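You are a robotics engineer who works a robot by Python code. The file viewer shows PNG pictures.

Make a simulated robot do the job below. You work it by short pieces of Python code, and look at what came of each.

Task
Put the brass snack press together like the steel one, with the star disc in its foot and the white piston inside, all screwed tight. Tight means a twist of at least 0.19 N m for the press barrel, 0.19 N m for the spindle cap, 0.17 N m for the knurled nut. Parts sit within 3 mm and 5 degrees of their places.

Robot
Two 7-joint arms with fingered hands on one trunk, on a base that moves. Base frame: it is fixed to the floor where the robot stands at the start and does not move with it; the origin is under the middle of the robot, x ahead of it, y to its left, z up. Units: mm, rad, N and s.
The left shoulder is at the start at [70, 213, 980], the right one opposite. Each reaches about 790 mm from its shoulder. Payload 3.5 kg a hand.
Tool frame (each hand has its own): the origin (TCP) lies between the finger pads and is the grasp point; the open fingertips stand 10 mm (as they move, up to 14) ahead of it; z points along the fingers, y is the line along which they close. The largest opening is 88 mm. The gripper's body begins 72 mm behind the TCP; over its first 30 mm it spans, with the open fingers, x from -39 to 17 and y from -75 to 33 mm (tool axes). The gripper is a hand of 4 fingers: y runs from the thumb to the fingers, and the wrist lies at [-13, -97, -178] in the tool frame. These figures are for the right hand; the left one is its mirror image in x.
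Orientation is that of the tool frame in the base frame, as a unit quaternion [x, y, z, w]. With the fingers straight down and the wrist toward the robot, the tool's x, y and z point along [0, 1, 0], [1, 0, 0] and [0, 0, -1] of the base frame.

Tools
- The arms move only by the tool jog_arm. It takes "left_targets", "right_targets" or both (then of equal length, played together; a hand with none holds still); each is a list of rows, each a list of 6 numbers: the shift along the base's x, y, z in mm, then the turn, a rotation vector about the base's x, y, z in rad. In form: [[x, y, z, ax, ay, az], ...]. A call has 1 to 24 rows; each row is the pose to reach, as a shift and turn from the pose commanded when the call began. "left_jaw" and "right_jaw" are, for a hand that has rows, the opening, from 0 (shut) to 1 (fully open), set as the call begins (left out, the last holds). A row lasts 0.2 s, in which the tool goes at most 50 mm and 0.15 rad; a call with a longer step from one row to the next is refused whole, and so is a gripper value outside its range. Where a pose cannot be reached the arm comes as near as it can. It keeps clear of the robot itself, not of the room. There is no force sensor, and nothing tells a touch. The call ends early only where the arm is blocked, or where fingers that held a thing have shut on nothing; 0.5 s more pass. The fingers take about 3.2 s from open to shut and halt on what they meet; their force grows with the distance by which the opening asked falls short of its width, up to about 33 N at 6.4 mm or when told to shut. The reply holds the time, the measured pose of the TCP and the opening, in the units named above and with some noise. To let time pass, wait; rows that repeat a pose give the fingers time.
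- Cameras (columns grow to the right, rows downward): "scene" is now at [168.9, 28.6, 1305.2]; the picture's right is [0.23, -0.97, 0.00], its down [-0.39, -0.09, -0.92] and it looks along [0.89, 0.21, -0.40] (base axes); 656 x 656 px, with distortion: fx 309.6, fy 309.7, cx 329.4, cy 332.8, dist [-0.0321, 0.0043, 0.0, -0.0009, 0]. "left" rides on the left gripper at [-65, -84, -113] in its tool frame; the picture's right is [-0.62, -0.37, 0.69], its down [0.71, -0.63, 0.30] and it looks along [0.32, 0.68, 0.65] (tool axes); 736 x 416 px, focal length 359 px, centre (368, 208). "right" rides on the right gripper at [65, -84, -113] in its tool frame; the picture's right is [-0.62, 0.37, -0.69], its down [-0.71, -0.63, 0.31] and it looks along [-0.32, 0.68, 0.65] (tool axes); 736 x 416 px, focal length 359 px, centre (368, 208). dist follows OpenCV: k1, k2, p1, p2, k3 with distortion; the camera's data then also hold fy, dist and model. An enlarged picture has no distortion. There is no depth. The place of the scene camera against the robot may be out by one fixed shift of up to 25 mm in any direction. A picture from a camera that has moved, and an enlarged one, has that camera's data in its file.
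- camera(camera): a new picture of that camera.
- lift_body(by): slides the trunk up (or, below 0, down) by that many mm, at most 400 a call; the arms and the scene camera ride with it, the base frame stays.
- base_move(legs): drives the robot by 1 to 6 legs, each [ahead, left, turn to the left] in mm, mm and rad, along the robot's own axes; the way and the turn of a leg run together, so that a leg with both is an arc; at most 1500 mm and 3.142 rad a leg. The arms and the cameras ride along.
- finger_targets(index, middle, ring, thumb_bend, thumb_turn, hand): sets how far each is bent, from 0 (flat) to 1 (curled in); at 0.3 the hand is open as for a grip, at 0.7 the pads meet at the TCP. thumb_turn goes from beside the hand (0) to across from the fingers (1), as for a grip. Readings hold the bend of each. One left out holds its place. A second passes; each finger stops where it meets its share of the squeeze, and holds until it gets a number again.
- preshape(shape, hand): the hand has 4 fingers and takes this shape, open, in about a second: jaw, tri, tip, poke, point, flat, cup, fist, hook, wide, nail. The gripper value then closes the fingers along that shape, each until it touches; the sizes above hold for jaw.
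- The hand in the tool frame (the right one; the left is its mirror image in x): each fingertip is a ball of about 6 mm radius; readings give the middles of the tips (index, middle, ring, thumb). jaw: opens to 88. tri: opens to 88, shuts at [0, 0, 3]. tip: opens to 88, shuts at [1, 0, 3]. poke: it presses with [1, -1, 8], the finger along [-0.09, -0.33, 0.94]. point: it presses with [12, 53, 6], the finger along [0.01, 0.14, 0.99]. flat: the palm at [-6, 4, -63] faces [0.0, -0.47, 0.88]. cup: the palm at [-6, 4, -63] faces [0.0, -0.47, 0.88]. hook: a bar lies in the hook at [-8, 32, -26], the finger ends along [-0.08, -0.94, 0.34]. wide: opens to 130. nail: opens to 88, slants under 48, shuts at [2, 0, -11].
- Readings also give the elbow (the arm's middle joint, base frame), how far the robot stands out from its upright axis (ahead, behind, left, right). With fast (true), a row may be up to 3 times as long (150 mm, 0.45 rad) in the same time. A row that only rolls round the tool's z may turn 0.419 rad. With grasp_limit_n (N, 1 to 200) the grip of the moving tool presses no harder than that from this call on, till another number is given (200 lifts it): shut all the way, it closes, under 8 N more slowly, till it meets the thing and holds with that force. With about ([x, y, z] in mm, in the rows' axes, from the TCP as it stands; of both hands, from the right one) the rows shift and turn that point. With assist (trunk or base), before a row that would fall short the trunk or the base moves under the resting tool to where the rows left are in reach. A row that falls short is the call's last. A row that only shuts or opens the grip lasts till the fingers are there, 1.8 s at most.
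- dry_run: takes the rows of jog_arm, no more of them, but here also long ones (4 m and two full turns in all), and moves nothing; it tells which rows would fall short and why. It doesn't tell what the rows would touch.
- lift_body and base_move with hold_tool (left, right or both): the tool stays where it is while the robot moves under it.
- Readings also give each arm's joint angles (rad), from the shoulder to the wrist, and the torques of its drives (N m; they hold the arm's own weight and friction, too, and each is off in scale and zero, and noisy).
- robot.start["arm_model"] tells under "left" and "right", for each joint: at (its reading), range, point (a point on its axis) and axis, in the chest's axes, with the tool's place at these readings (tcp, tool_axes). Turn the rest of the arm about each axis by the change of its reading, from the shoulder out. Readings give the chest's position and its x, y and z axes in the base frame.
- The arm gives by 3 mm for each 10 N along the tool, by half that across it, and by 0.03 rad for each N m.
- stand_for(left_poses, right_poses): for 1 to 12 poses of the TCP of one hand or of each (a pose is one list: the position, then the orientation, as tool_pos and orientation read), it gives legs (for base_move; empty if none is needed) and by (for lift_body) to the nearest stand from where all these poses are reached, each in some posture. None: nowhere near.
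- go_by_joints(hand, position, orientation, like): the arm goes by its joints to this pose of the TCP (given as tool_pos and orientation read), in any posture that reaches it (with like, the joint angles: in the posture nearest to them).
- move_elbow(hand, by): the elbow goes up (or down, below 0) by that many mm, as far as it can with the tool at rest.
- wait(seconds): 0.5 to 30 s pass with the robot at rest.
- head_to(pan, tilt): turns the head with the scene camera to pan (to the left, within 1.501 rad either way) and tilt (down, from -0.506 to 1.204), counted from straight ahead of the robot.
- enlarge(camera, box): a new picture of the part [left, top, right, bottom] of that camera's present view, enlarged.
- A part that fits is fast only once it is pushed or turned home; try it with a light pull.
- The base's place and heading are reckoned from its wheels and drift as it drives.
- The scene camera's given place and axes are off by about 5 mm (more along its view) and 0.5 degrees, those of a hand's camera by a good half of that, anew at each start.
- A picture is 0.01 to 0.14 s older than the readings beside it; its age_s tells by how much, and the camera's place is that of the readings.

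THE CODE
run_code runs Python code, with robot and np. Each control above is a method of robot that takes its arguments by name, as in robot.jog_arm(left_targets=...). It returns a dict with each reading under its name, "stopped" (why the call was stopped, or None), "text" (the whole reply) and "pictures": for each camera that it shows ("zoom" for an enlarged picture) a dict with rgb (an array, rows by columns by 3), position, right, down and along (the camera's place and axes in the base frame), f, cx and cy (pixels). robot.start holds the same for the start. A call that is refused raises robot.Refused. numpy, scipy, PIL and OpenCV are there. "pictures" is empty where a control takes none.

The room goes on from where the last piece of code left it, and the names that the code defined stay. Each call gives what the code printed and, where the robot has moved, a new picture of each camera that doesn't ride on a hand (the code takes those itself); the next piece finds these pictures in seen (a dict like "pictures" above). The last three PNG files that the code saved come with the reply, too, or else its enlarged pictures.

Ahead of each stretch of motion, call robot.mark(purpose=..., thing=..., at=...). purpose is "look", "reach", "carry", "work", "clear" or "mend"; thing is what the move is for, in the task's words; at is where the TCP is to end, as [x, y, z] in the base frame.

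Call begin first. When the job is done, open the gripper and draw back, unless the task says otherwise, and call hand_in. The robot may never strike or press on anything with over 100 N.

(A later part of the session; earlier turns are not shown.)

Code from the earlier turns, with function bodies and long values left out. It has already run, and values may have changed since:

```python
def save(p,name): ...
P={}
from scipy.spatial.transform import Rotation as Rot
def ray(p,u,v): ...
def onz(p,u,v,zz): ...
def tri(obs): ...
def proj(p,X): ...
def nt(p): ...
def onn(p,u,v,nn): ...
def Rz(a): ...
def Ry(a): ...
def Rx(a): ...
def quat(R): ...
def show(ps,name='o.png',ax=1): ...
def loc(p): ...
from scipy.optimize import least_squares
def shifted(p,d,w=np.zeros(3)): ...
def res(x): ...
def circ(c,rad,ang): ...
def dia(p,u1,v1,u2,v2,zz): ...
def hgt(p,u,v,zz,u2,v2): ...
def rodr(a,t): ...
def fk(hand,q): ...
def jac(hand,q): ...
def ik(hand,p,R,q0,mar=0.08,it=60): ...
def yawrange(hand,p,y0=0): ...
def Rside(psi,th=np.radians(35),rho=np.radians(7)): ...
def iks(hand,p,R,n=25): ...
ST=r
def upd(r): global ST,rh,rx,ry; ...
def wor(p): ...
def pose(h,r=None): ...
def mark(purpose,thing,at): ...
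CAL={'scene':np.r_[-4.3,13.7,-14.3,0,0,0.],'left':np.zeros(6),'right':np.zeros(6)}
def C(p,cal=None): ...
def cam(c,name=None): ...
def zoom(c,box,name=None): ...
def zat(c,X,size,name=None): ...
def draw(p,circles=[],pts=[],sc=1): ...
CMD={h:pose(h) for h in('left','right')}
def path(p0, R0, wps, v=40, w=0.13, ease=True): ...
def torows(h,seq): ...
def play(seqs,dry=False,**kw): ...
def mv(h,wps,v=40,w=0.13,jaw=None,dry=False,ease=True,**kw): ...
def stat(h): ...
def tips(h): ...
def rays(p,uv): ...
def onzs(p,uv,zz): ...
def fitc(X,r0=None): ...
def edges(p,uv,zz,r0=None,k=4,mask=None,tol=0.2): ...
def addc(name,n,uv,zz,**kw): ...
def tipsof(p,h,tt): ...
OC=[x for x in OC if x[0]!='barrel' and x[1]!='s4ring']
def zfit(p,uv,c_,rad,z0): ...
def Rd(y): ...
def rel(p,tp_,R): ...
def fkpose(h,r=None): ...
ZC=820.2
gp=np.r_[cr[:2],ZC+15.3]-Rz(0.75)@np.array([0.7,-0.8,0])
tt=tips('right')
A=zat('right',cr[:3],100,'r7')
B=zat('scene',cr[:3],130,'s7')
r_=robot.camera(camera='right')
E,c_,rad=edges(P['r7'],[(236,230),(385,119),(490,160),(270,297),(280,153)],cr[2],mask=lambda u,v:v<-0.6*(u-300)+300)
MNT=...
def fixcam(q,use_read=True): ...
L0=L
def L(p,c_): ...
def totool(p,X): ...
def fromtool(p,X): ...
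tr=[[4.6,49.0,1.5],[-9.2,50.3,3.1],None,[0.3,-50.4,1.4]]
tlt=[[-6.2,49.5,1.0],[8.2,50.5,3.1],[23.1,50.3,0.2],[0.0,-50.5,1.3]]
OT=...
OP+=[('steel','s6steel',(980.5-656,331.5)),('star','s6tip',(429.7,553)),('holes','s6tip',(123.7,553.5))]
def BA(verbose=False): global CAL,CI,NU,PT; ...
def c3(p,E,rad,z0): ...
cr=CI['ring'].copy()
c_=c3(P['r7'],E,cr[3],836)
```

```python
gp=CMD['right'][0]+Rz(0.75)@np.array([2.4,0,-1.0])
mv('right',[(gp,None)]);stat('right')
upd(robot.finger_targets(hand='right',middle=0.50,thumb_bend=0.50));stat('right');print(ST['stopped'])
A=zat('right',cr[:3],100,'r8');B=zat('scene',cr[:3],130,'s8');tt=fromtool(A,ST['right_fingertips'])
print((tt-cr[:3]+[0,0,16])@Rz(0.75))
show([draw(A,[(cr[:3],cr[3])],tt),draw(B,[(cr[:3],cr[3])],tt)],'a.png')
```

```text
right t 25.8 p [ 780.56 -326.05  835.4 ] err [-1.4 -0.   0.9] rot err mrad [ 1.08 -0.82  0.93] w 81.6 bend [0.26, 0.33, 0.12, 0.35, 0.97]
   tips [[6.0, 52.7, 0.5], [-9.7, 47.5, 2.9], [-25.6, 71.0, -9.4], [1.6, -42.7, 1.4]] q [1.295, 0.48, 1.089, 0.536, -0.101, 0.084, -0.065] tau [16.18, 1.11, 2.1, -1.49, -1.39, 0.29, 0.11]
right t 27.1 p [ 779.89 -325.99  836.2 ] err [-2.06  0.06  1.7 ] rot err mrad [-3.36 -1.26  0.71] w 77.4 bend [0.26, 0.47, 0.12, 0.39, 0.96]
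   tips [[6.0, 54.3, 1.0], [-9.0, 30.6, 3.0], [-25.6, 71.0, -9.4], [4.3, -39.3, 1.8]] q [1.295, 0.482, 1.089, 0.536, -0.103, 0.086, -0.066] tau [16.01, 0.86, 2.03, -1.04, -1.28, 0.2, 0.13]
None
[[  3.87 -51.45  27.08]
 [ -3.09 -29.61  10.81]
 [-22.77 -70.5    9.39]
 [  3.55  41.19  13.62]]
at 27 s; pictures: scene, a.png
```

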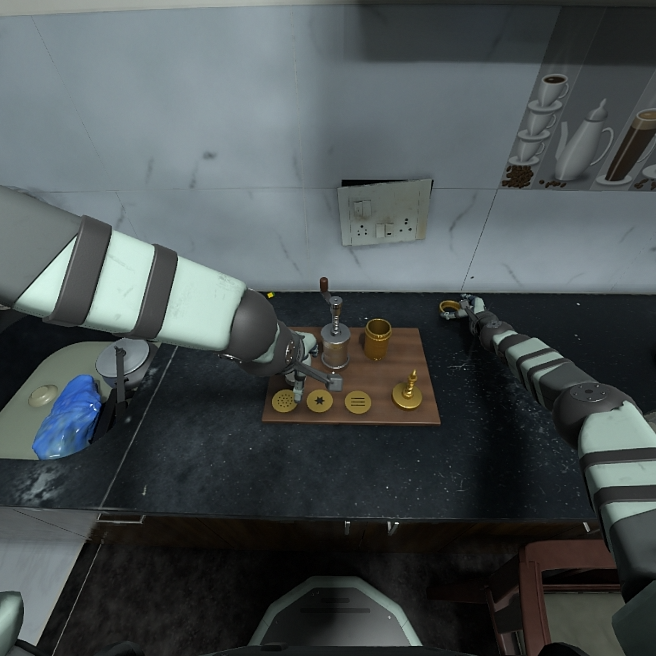

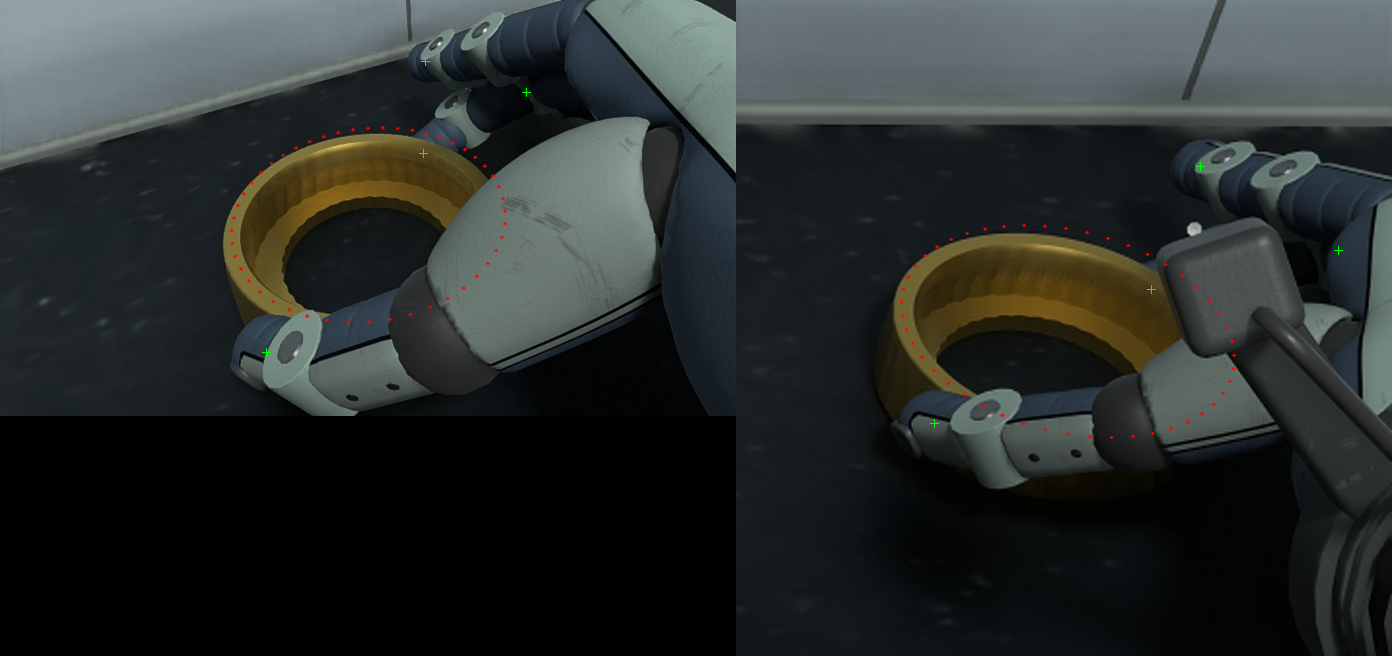

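```python
q=C(P['s4star']);print('board edge',onzs(q,[(20,600),(640,612)],832),onzs(q,[(20,622),(640,635)],820))
ringuv=[(223,243),(375,134),(480,175),(250,302),(275,162)]
E8,c_,rad=edges(P['r8'],ringuv,836,mask=lambda u,v:v<-0.7*(u-300)+300);c8=c3(P['r8'],E8,32.45,836);print(c8,totool(P['r8'],c8))
site=np.array([358,-20,ZC]);PSI=1.8
mark("carry","brass foot ring",site+[0,0,15])
mv('right',[(CMD['right'][0]+[-3,0,12],None,8),(CMD['right'][0]+[-30,0,32],None,20)]);stat('right')
A=zat('right',CMD['right'][0],100,'r9');c9=fromtool(A,totool(P['r8'],c8));B=zat('scene',c9,130)
show([draw(A,[(c9,32.45)]),draw(B,[(c9,32.45)])],'a.png')
```

```text
board edge [[446.46 115.6  832.  ]
 [443.26 -20.74 832.  ]] [[447.48 117.34 820.  ]
 [444.03 -21.05 820.  ]]
[ 778.98 -324.91  836.12] [ 0.52 -1.13  0.38]
right t 29.1 p [ 748.77 -326.37  869.3 ] err [-3.19 -0.32  2.8 ] rot err mrad [-1.83  0.73  1.98] w 76.8 bend [0.26, 0.46, 0.12, 0.55, 0.95]
   tips [[6.6, 54.8, -0.3], [-9.6, 31.9, 3.9], [-25.6, 71.0, -9.4], [4.6, -38.4, 3.1]] q [1.433, 0.716, 1.114, 1.002, -0.051, 0.281, -0.157] tau [15.75, 0.07, 4.53, -1.09, -1.7, 0.31, 0.17]
at 29 s; pictures: scene, a.png
```

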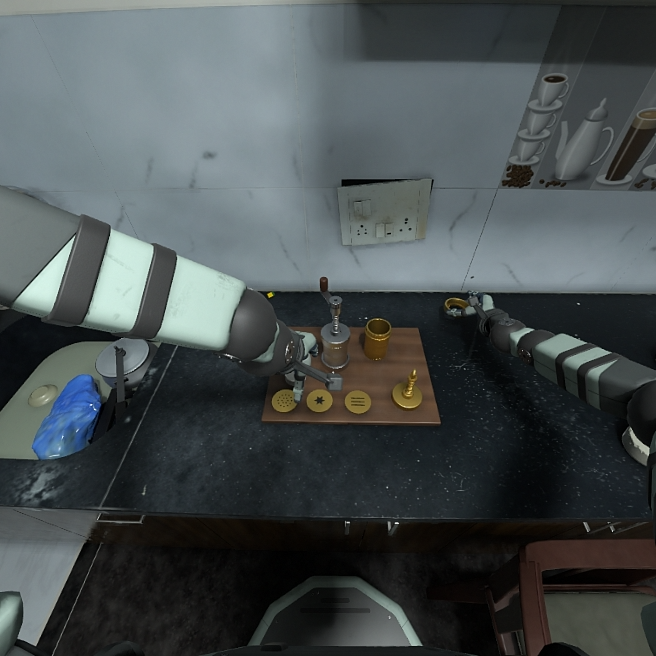

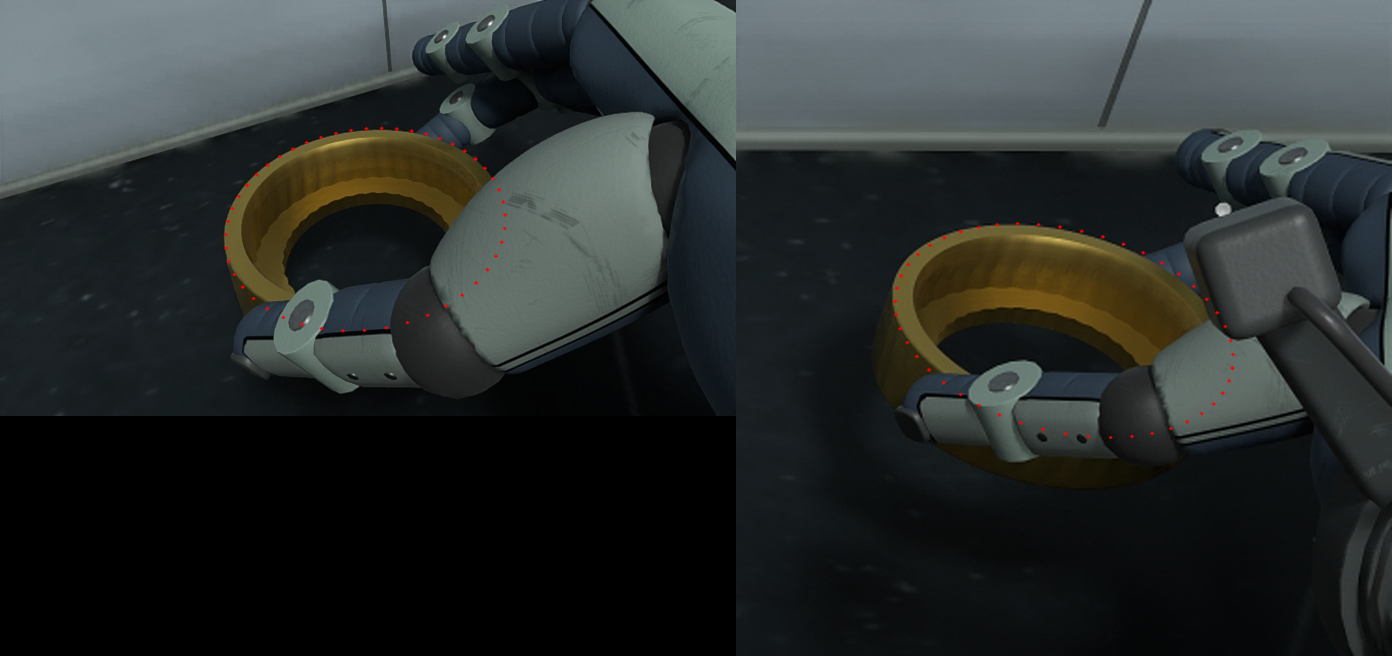

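```python
site=np.array([357,-20,ZC])
wps=[([500,-295,872],Rside(1.2)),([420,-255,872],Rside(1.4)),([378,-185,868],Rside(1.58)),([360,-90,858],Rside(1.75)),(site+[0,-6,27],Rside(PSI),25),(site+[0,0,20],None,8)]
mv('right',wps,dry=True)
mv('right',wps,v=35);stat('right')
A=zat('right',CMD['right'][0],100,'r10');c9=fromtool(A,totool(P['r8'],c8));B=zat('scene',c9,190,'s10');print(c9,fromtool(A,ST['right_fingertips']))
show([np.concatenate([draw(A,[(c9,32.45)]),cam('right','r10f')['rgb']],0),draw(B,[(c9,32.45)])],'a.png')
```

```text
every row is in reach
right fingertips at the last pose, as now bent (base frame): [[857.0, 577.0, 853.0], [847.0, 559.0, 835.0], [889.0, 572.0, 835.0], [791.0, 514.0, 839.0]]
right t 34.0 p [354.27 -21.08 841.4 ] err [-2.73 -1.08  1.2 ] rot err mrad [ 8.42 -4.91  0.27] w 76.8 bend [0.26, 0.46, 0.12, 0.55, 0.95]
   tips [[6.6, 54.8, -0.3], [-9.6, 31.9, 3.9], [-25.6, 71.0, -9.4], [4.6, -38.4, 3.1]] q [1.297, 0.955, 0.878, 2.258, -0.45, 0.305, -1.107] tau [8.3, 0.99, 3.6, 4.19, -1.63, -0.63, 0.1]
[353.4  -19.68 840.96] [[406.11  -4.51 853.49]
 [387.25 -14.78 834.96]
 [430.25 -25.38 834.42]
 [316.14 -23.64 837.98]]
at 34 s; pictures: scene, a.png
```

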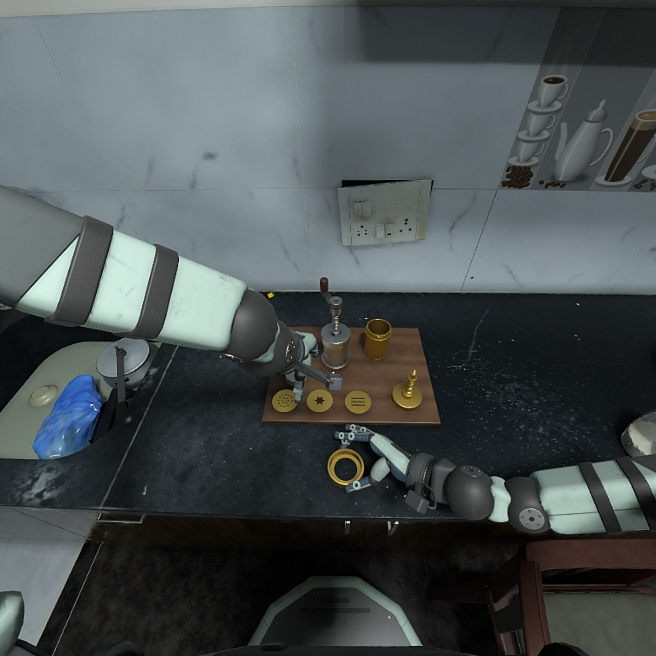

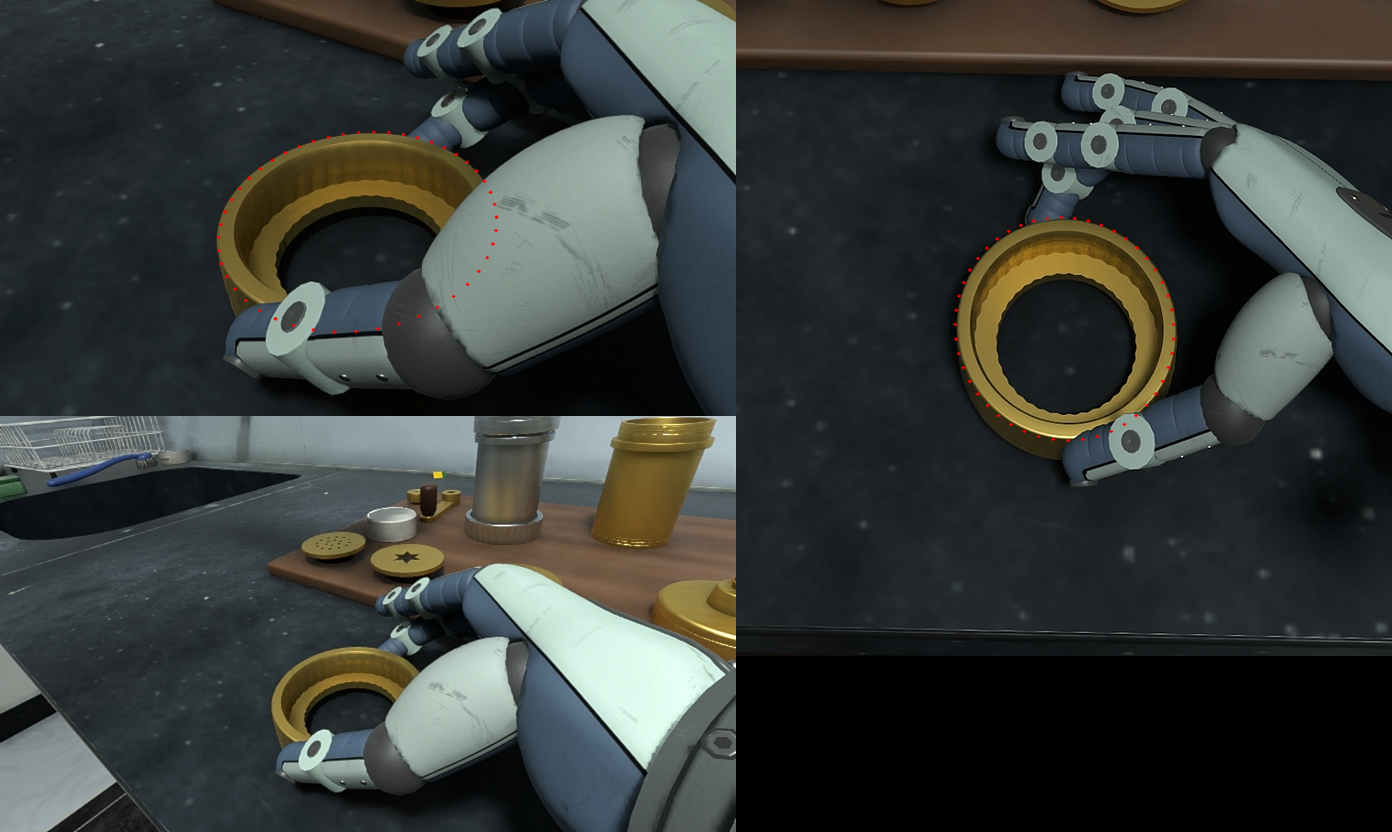

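```python
mv('right',[(CMD['right'][0]+[1,0,-6],None,4)]);stat('right')
HOLD=CMD['right']
back=CMD['right'][0]+Rz(PSI)@np.array([-95,12,22])
mark("clear","brass foot ring",back)
upd(robot.finger_targets(hand='right',middle=0.32,thumb_bend=0.35));stat('right');print(tips('right'))
B=zat('scene',site+[0,0,16],130,'s11');A=zat('right',site+[0,0,16],100,'r11')
show([A,B],'a.png')
```

```text
right t 34.7 p [356.13 -20.94 836.3 ] err [-1.87 -0.94  2.1 ] rot err mrad [ 9.24 -4.47 -0.36] w 76.8 bend [0.26, 0.46, 0.12, 0.55, 0.95]
   tips [[6.6, 54.8, -0.3], [-9.6, 31.9, 3.9], [-25.6, 71.0, -9.4], [6.1, -38.1, 3.2]] q [1.285, 0.942, 0.878, 2.239, -0.463, 0.297, -1.11] tau [8.16, 0.49, 3.25, 4.0, -1.37, -0.51, 0.08]
right t 35.9 p [355.46 -21.82 836.2 ] err [-2.54 -1.82  2.  ] rot err mrad [ 8.79 -3.65 -2.02] w 85.3 bend [0.26, 0.32, 0.12, 0.33, 0.97]
   tips [[6.6, 54.8, -0.3], [-9.0, 48.3, 2.8], [-25.6, 71.0, -9.4], [2.0, -45.9, 3.6]] q [1.285, 0.944, 0.876, 2.238, -0.461, 0.295, -1.11] tau [8.38, 0.67, 3.11, 4.0, -1.2, -0.36, 0.08]
[[406.95  -6.39 848.74]
 [403.89 -13.55 833.42]
 [431.04 -27.27 829.62]
 [310.23 -28.03 829.96]]
at 36 s; pictures: scene, a.png
```

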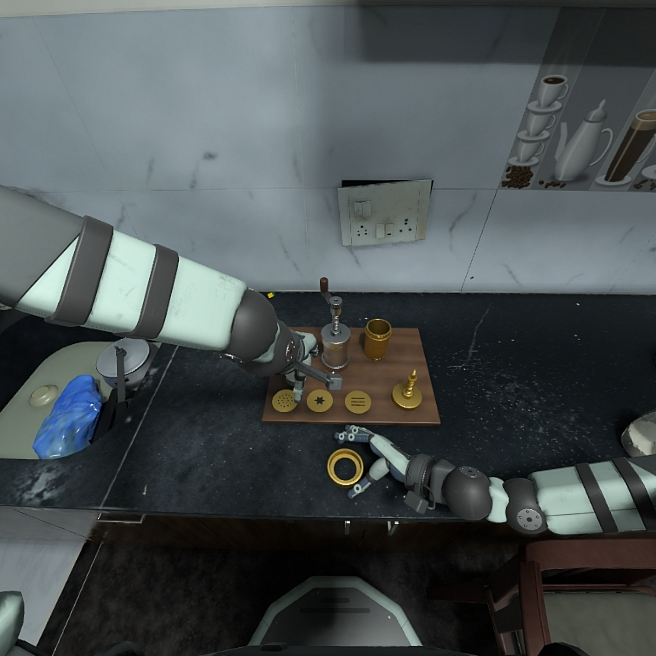

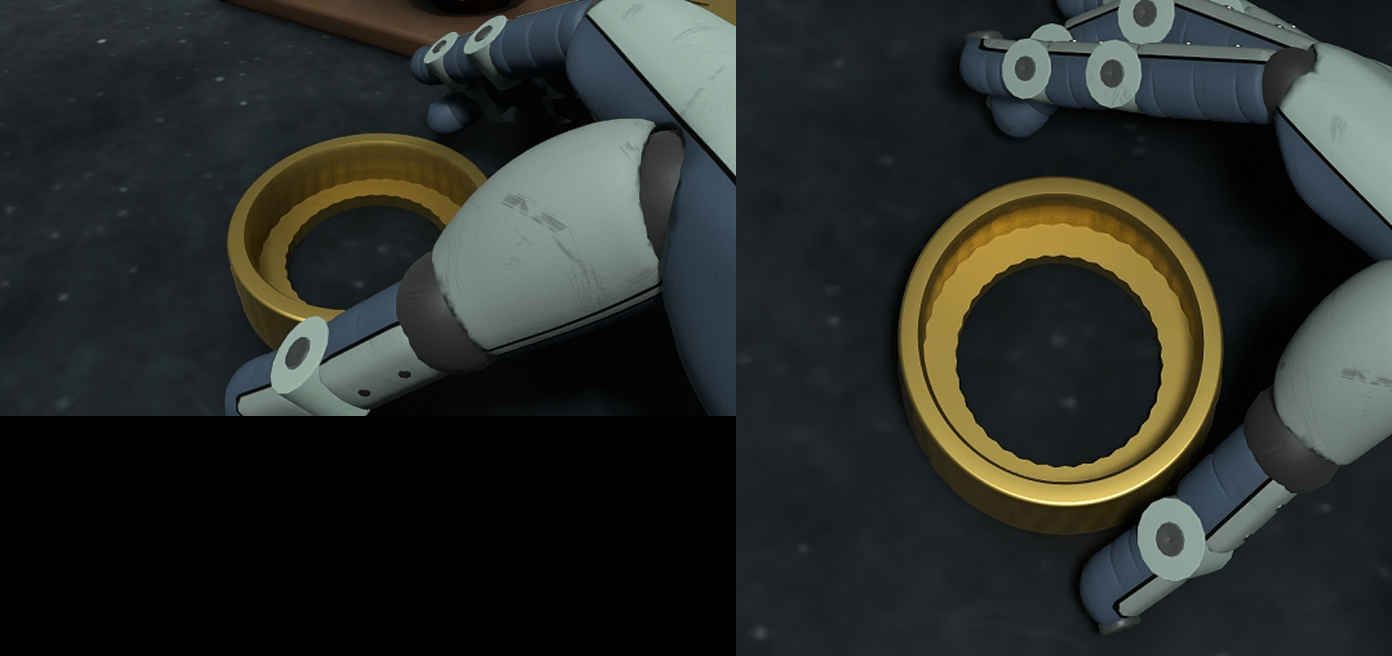

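```python
A=zat('right',[505,55,845],80,'r11star');B=zat('right',[640,90,850],70,'r11nut');D=zat('right',[628,-98,875],110,'r11barrel');E_=zat('right',[497,-150,850],80,'r11cap')
show([np.concatenate([A['rgb'],B['rgb']],0),np.concatenate([D['rgb'],E_['rgb']],0)],'a.png')
show([zat('scene',[628,-98,880],130,'s11barrel'),zat('scene',[497,-152,875],130,'s11cap')],'b.png')
```

```text
at 36 s; pictures: a.png, b.png
```

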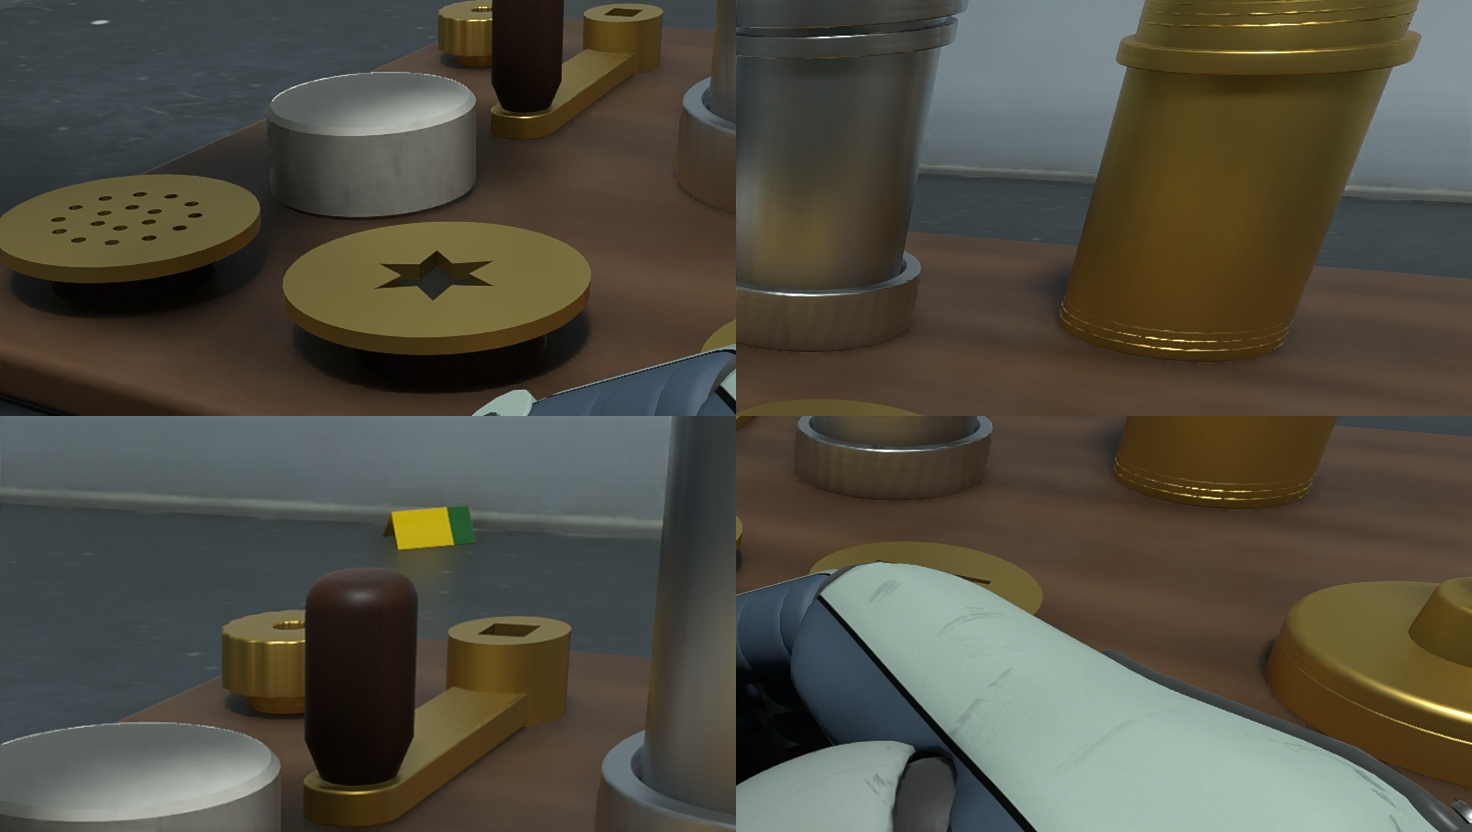

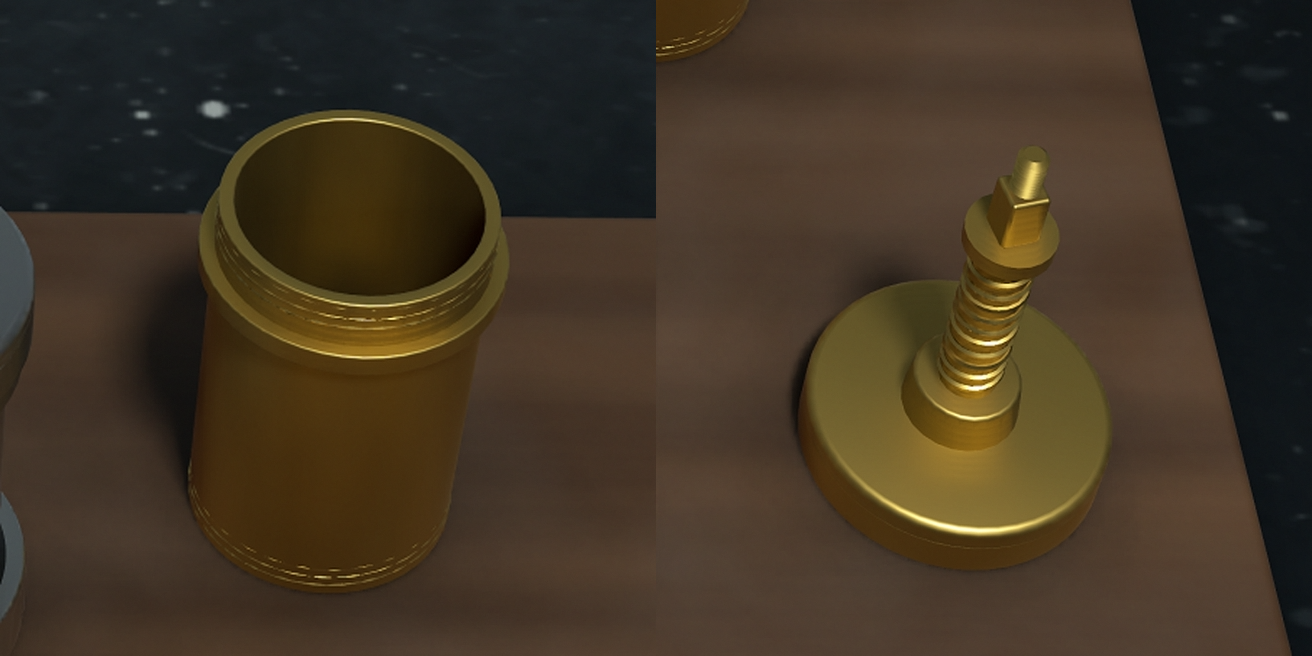

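```python
OP+=[('star','r11star',(435.5,274.7)),('holes','r11star',(127.5,217.3)),('sq','r11nut',(509.5,629.7-416)),('nut','r11nut',(290,625.5-416))]
ims=[]
addc('star','r11star',[(283,283),(440,221),(591,271),(435,339),(340,234),(540,322)],844.5,k=2,tol=.4)
addc('foot','r11',[(227,243),(370,133),(480,170),(250,293),(275,165)],836,mask=lambda u,v:v<-0.7*(u-300)+290,k=3)
addc('foot','s11',[(899-736,340),(1058-736,176),(1223-736,340),(1060-736,505)],836,k=3)
addc('pist','s4star',[(97,170),(200,84),(291,155),(190,240)],850,k=3)
addc('pist','l6nut',[(455,385),(540,275),(609,350),(600,405),(480,308)],850,k=3)
addc('bbot','r11barrel',[(1062-736,326),(1100-736,348),(1190-736,360),(1260-736,357),(1282-736,347)],832,k=2,mask=lambda u,v:v>325+0.09*(u-326),tol=.5)
addc('bbot','s11barrel',[(193,520),(240,570),(330,593),(400,577),(442,535)],832,k=3,mask=lambda u,v:v>525)
OT+=[('s11','r11',[6.6,54.8,-0.3],(990-736,66),.8),('s11','r11',[-9.0,48.3,2.8],(1021-736,108),.8)]
BA(True)
def silh(p,uv,c_):
    q=C(p);d=rays(q,uv);o_=q['position'];t=((np.array(c_[:2])-o_[:2])@d[:,:2].T)/(d[:,:2]**2).sum(1);X=o_+d*t[:,None]
    return np.c_[np.cross(d[:,:2]/np.linalg.norm(d[:,:2],axis=1)[:,None],X[:,:2]-np.array(c_[:2])),X[:,2]]
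print('star bottom',zfit(P['r11star'],[(435,355)],CI['star'],CI['star'][3],840),'pist bottom',zfit(P['r11star'],[(372,217)],CI['pist'],CI['pist'][3],832))
cb=CI['bbot']
for uv_,z0 in(([(219,205),(350,110),(502,212),(368,306)],917),([(234,203),(350,119),(486,210),(368,296)],917),([(200,245),(509,262),(360,359),(250,325),(470,325)],903)):
    X=onzs(C(P['s11barrel']),uv_,z0);c_,rad,_=fitc(X);o_=C(P['s11barrel'])['position'];k=(cb[0]-o_[0])/(c_[0]-o_[0]);print(o_+k*(c_-o_),rad*k)
print('collar',zfit(P['r11barrel'],[(1275-736,51)],cb,30.5,900),zfit(P['r11barrel'],[(1270-736,73)],cb,30.5,900),silh(P['r11barrel'],[(1092-736,200),(1340-736,200),(1117-736,55),(1419-736,42)],cb))
print('nut',silh(P['r11nut'],[(222,660-416)],PT['nut']),zfit(P['r11nut'],[(285,699-416)],PT['nut'],12.7,835),'hub',silh(P['r11nut'],[(447,660-416),(570,660-416)],PT['sq']),zfit(P['r11nut'],[(540,724-416)],PT['sq'],10.7,835))
```

```text
star r11star 90 [482.5   26.91 844.5 ] 26.28
foot r11 51 [355.25 -19.94 836.  ] 32.31
foot s11 72 [355.22 -19.68 836.  ] 32.32
pist s4star 90 [552.6   84.33 850.  ] 23.31
pist l6nut 57 [554.29  84.06 850.  ] 23.5
bbot r11barrel 37 [623.68 -99.77 832.  ] 26.49
bbot s11barrel 35 [ 626.99 -100.39  832.  ] 27.02
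nut ol2a 0.41; nut or2a 0.27; nut oz2a 0.13; sq ol2a 0.2; sq or2a 0.17; sq oz2a 0.04; star ol2a 0.09; star or2a 0.33; star oz2a 0.24; holes ol2a 0.24; holes or2a 0.02; holes oz2a 0.19; nut s4nut 0.12; nut l4nut 0.04; sq s4nut 0.18; sq l4nut 0.12; star s4star 0.01; holes s4star 0.08; steel oz2 0.31; steel or2a 0.12; spot r4 0.26; spot oz2 0.44; spot r5tip 0.07; spot s5tip 0.19; star l6star 0.18; steel l6b 0.01; steel s6steel 0.07; star s6tip 0.18; holes s6tip 0.14; star r11star 0.06; holes r11star 0.14; sq r11nut 0.12; nut r11nut 0.2; tip r5tip 0.56; tip r5tip 0.5; tip r5thumb 0.6; tip s5tip 0.56; tip s5tip 0.45; tip s5tip 0.64; tip l5tip 0.76; tip l5tip 0.47; tip l5tip 1.02; tip s5tipl 1.02; tip s5tipl 0.42; tip s5tipl 0.77; tip s6tip 0.83; tip s6tip 1.07; tip s7 0.39; tip s11 0.67; tip s11 0.3; circ ring r4ring 0.07; circ ring r5ring 0.05; circ star s4star 0.09; circ star ol2a 0.08; circ star or2a 0.14; circ ring s4ring 0.11; circ star l6star 0.04; circ slit l6b 0.08; circ slit or2b 0.15; circ slit oz2a 0.11; circ ring r7 0.04; circ star r11star 0.08; circ foot r11 0.07; circ foot s11 0.1; circ pist s4star 0.07; circ pist l6nut 0.06; circ bbot r11barrel 0.17; circ bbot s11barrel 0.09; 
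scene [ -9.47   4.21 -16.75   0.16 -11.28   3.33] +- [1.14 1.39 1.26 2.15 1.77 1.39]
left [ 1.59  3.33  4.66  3.08 -1.68 -0.33] +- [0.63 0.59 1.14 2.33 2.46 1.54]
right [-0.43  0.15 -0.91  2.95  1.33 -0.64] +- [0.48 0.48 0.83 1.74 1.89 1.98]
holes [486.81 100.38 842.8 ] [0.82 0.55 0.91]
nut [660.66 115.23 844.67] [1.21 0.55 1.04]
spot [ 869.65 -399.28  871.3 ] [2.69 1.29 1.67]
sq [668.31  76.24 844.78] [1.22 0.53 1.05]
star [486.53  28.91 842.96] [0.77 0.52 0.91]
steel [ 599.15   -4.94 1016.44] [1.02 0.51 0.84]
bbot [ 627.62 -100.5   831.01   26.72] [1.27 0.53 1.13 0.46]
foot [355.33 -19.6  835.88  32.39] [0.68 0.67 0.93 0.19]
pist [552.37  84.25 850.72  23.31] [1.77 0.69 2.19 0.19]
ring [ 781.17 -327.29  836.02   32.48] [1.19 0.65 1.03 0.17]
slit [483.5  -49.73 843.07  26.94] [0.89 0.58 1.29 0.14]
star [486.72  29.07 842.94  26.91] [0.76 0.52 0.88 0.09]
star bottom 839.6360589336781 pist bottom 831.9383988340635
[ 627.62 -100.66  915.79] 27.029099261446333
[ 627.62 -100.57  916.05] 24.113884513566134
[ 627.62 -100.56  904.77] 29.86665868257548
collar 898.1494095554922 900.506387156704 [[ 27.07 864.65]
 [-26.59 868.22]
 [ 30.39 901.08]
 [-29.4  903.58]]
nut [[ 12.74 838.93]] 834.5443989964967 hub [[ 10.67 839.77]
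 [-10.52 839.29]] 830.6501424335845
at 36 s; pictures: none, as the robot has not moved
```

```python
cs=CI['star'].copy()
tp=np.r_[cs[:2],868]
mark("reach","star disc",np.r_[cs[:2],845])
upd(robot.preshape(shape='tri',hand='left'));stat('left')
play({'left':path(*CMD['left'],[(tp+[-3,3,25],Rd(-0.2)),(tp,None,12)],v=20),'right':path(*CMD['right'],[(CMD['right'][0]+Rz(PSI)@np.array([-25,2,5]),None),(back,None)],v=20)},left_jaw=68/88)
stat('left');stat('right')
A=zat('left',cs[:3],100,'l12');B=zat('scene',cs[:3],150,'s12');D=zat('right',cs[:3]+[0,0,25],130,'r12');tl=fromtool(A,ST['left_fingertips']);print(tl-cs[:3])
show([np.concatenate([draw(A,[(cs[:3],cs[3])],tl),draw(D,[(cs[:3],cs[3])],tl)],0),draw(B,[(cs[:3],cs[3])],tl)],'a.png')
```

```text
left t 36.8 p [470.95  49.32 955.2 ] err [ 0.95 -0.68  0.2 ] rot err mrad [-2.37  5.51  2.97] w 86.2 bend [0.31, 0.3, 0.92, 0.3, 0.97]
   tips [[-7.2, 48.6, 1.9], [6.6, 49.7, 3.2], [22.1, -7.6, -42.4], [0.0, -50.5, 1.3]] q [2.478, 0.134, 0.709, 2.128, 0.606, 0.175, 0.059] tau [9.49, 1.79, 2.41, -3.57, -0.04, 0.42, -0.03]
left t 38.6 p [487.65  28.29 866.7 ] err [ 0.92 -0.79 -1.3 ] rot err mrad [-2.37  5.51  2.97] w 67.4 bend [0.39, 0.39, 0.95, 0.4, 0.99]
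   tips [[-6.8, 40.3, 3.2], [7.3, 40.4, 3.1], [20.9, -6.5, -46.5], [0.2, -40.7, 2.3]] q [2.213, -0.007, 0.639, 1.979, 0.557, 0.346, 0.065] tau [10.81, 2.19, 2.55, -2.47, -0.1, 0.49, -0.03]
right t 38.6 p [ 364.56 -116.97  858.5 ] err [-3.34 -1.73  2.3 ] rot err mrad [ 8.79 -3.65 -2.02] w 84.7 bend [0.26, 0.32, 0.12, 0.33, 0.97]
   tips [[6.6, 54.8, -0.3], [-9.0, 48.3, 2.8], [-25.6, 71.0, -9.4], [0.5, -45.6, 2.4]] q [1.499, 1.29, 0.785, 2.239, -0.269, -0.021, -1.054] tau [6.6, -0.66, 3.34, 3.39, -1.31, -0.35, 0.07]
[[ 39.02 -15.03  20.87]
 [ 41.88  -1.22  20.94]
 [ -1.17  21.34  70.76]
 [-39.03   7.69  22.19]]
at 39 s; pictures: scene, a.png
```

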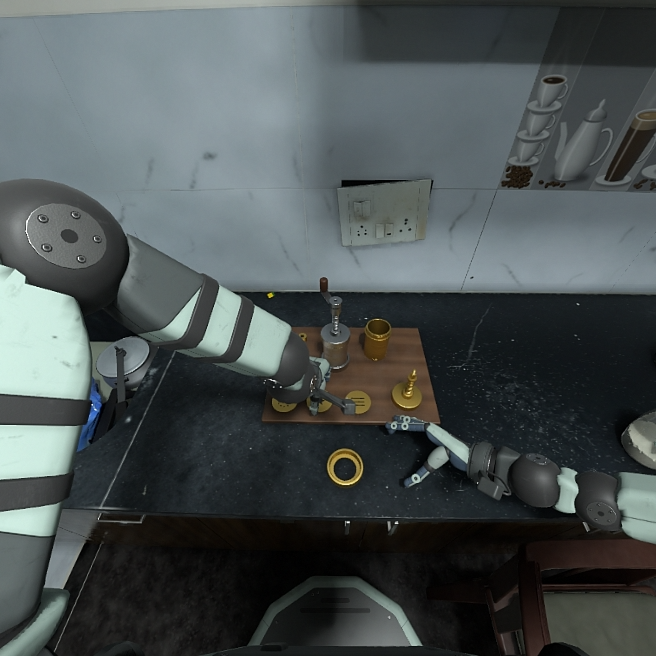

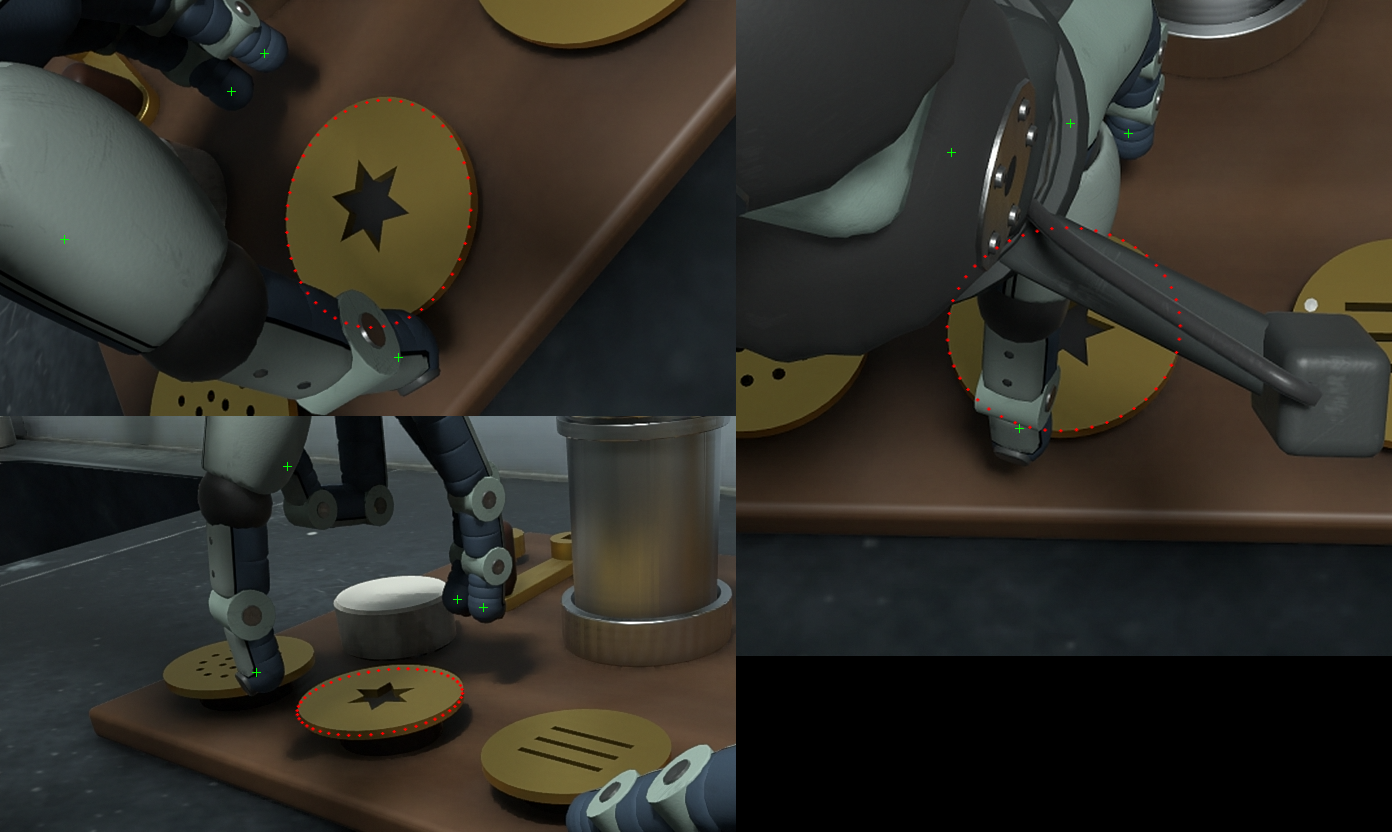

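```python
OP+=[('star','l12',(370.3,205.5)),('star','r12',(384.5,696-416))]
mv('left',[(CMD['left'][0]+[-0.5,0.2,-24],None,9)]);stat('left')
def grip(h,jaw,lim=None,n=1):
    kw={h+'_jaw':float(jaw)}
    if lim:kw['grasp_limit_n']=lim
    return play({h:[CMD[h]]*n},**kw)
print(tips('left')-cs[:3])
grip('left',0,8);stat('left')
A=zat('left',cs[:3],100,'l13');D=zat('right',cs[:3]+[0,0,10],70,'r13');tl=fromtool(A,ST['left_fingertips']);print(tl-cs[:3])
show([np.concatenate([draw(A,[(cs[:3],cs[3])],tl),draw(D,[],tl)],0)],'a.png')
```

```text
left t 39.8 p [486.33  27.69 845.1 ] err [ 0.11 -1.58  1.1 ] rot err mrad [-4.21  4.72  2.97] w 67.4 bend [0.39, 0.39, 0.95, 0.4, 0.99]
   tips [[-6.8, 40.3, 3.2], [7.3, 40.4, 3.1], [20.9, -6.5, -46.5], [0.2, -40.7, 2.3]] q [2.147, -0.026, 0.613, 1.955, 0.541, 0.396, 0.059] tau [10.73, 1.8, 2.33, -2.6, -0.08, 0.4, -0.03]
[[ 37.78 -15.95  -1.16]
 [ 40.64  -2.14  -1.13]
 [ -2.45  20.58  48.58]
 [-40.27   6.77   0.02]]
left t 41.5 p [484.99  29.71 843.3 ] err [-1.23  0.43 -0.7 ] rot err mrad [-0.53  6.3   4.62] w 35.7 bend [0.55, 0.56, 0.98, 0.55, 1.0]
   tips [[-6.5, 22.5, 2.9], [7.2, 22.0, 1.9], [21.6, -5.7, -50.4], [-1.2, -21.7, 2.5]] q [2.147, -0.026, 0.613, 1.957, 0.541, 0.396, 0.059] tau [11.37, 2.35, 2.59, -3.49, -0.05, 0.94, 0.05]
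[[ 19.87  -9.7   -2.15]
 [ 22.06   3.83  -1.17]
 [ -1.93  23.36  51.3 ]
 [-22.44   4.13  -1.46]]
at 42 s; pictures: scene, a.png
```

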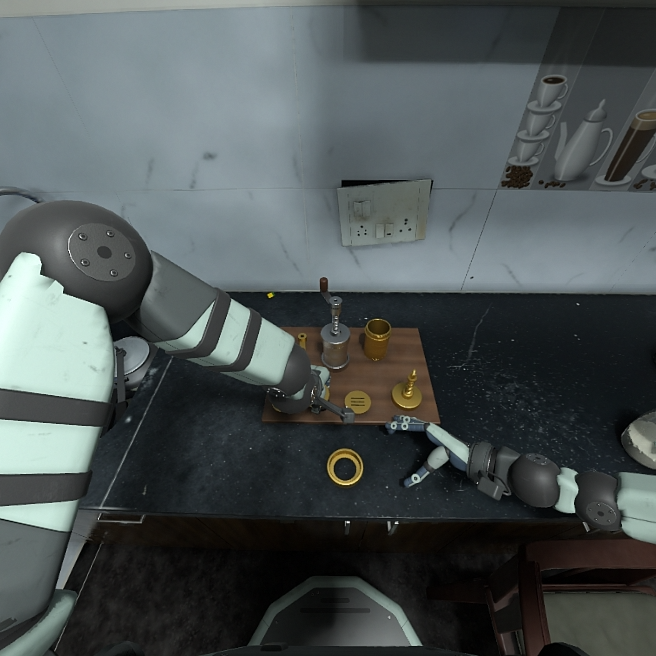

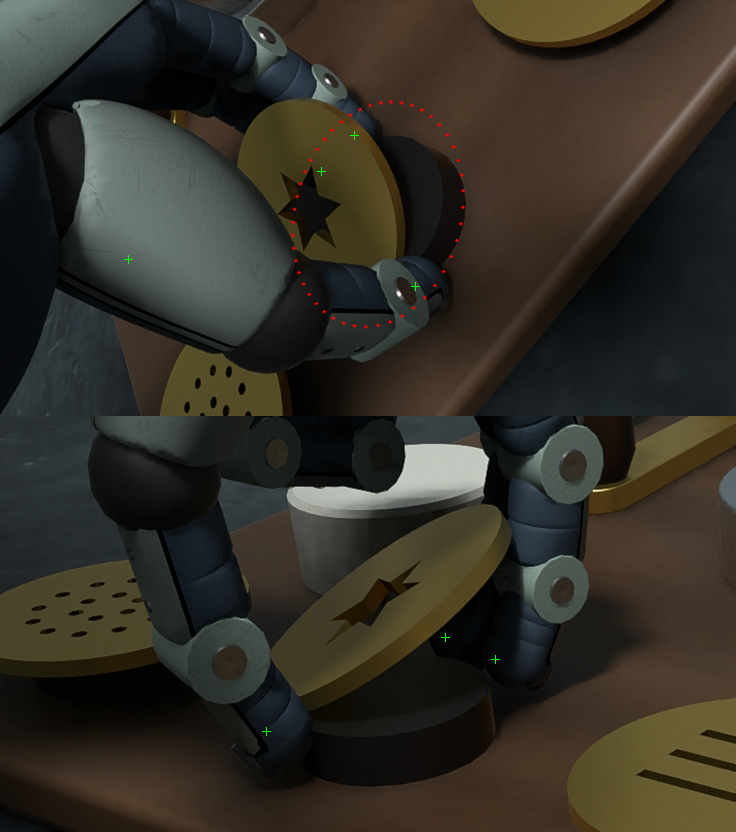

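```python
mark("mend","star disc",CMD['left'][0])
def look2(c_,sz=70,circles=[],names=(None,None),f='a.png'):
    A=zat('left',c_,100,names[0]);D=zat('right',np.array(c_)+[0,0,8],sz,names[1]);tl=fromtool(A,ST['left_fingertips']);print(tl-c_)
    show([draw(A,circles,tl),draw(D,[],tl)],f);return A,D
grip('left',54/88);stat('left');look2(cs[:3],circles=[(cs[:3],cs[3])])
grip('left',66/88);stat('left');A,D=look2(cs[:3],circles=[(cs[:3],cs[3])],names=('l14','r14'),f='b.png')
```

```text
left t 42.5 p [486.94  28.85 843.9 ] err [ 0.71 -0.43 -0.1 ] rot err mrad [-1.58  3.67  4.62] w 52.9 bend [0.46, 0.45, 0.95, 0.46, 1.0]
   tips [[-8.2, 33.9, 3.0], [7.1, 32.8, 3.2], [21.9, -6.6, -46.4], [0.1, -33.8, 1.9]] q [2.147, -0.026, 0.613, 1.955, 0.541, 0.396, 0.059] tau [10.97, 2.3, 2.3, -2.24, -0.06, 0.36, 0.01]
[[ 32.07 -14.15  -1.65]
 [ 33.97   1.08  -1.87]
 [ -1.57  23.32  47.87]
 [-32.71   7.2   -0.28]]
left t 43.3 p [486.99  28.93 843.8 ] err [ 0.77 -0.34 -0.2 ] rot err mrad [-2.37  5.51  4.62] w 64.4 bend [0.41, 0.4, 0.95, 0.4, 0.99]
   tips [[-8.1, 38.0, 3.0], [6.5, 38.7, 2.7], [21.9, -6.6, -46.4], [-0.6, -40.9, 1.7]] q [2.147, -0.026, 0.613, 1.955, 0.541, 0.396, 0.059] tau [10.64, 1.95, 2.31, -2.32, -0.09, 0.38, -0.01]
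[[ 36.07 -14.83  -1.86]
 [ 39.6   -0.64  -1.6 ]
 [ -1.55  23.35  47.7 ]
 [-39.84   7.92  -0.17]]
at 43 s; pictures: scene, a.png, b.png
```

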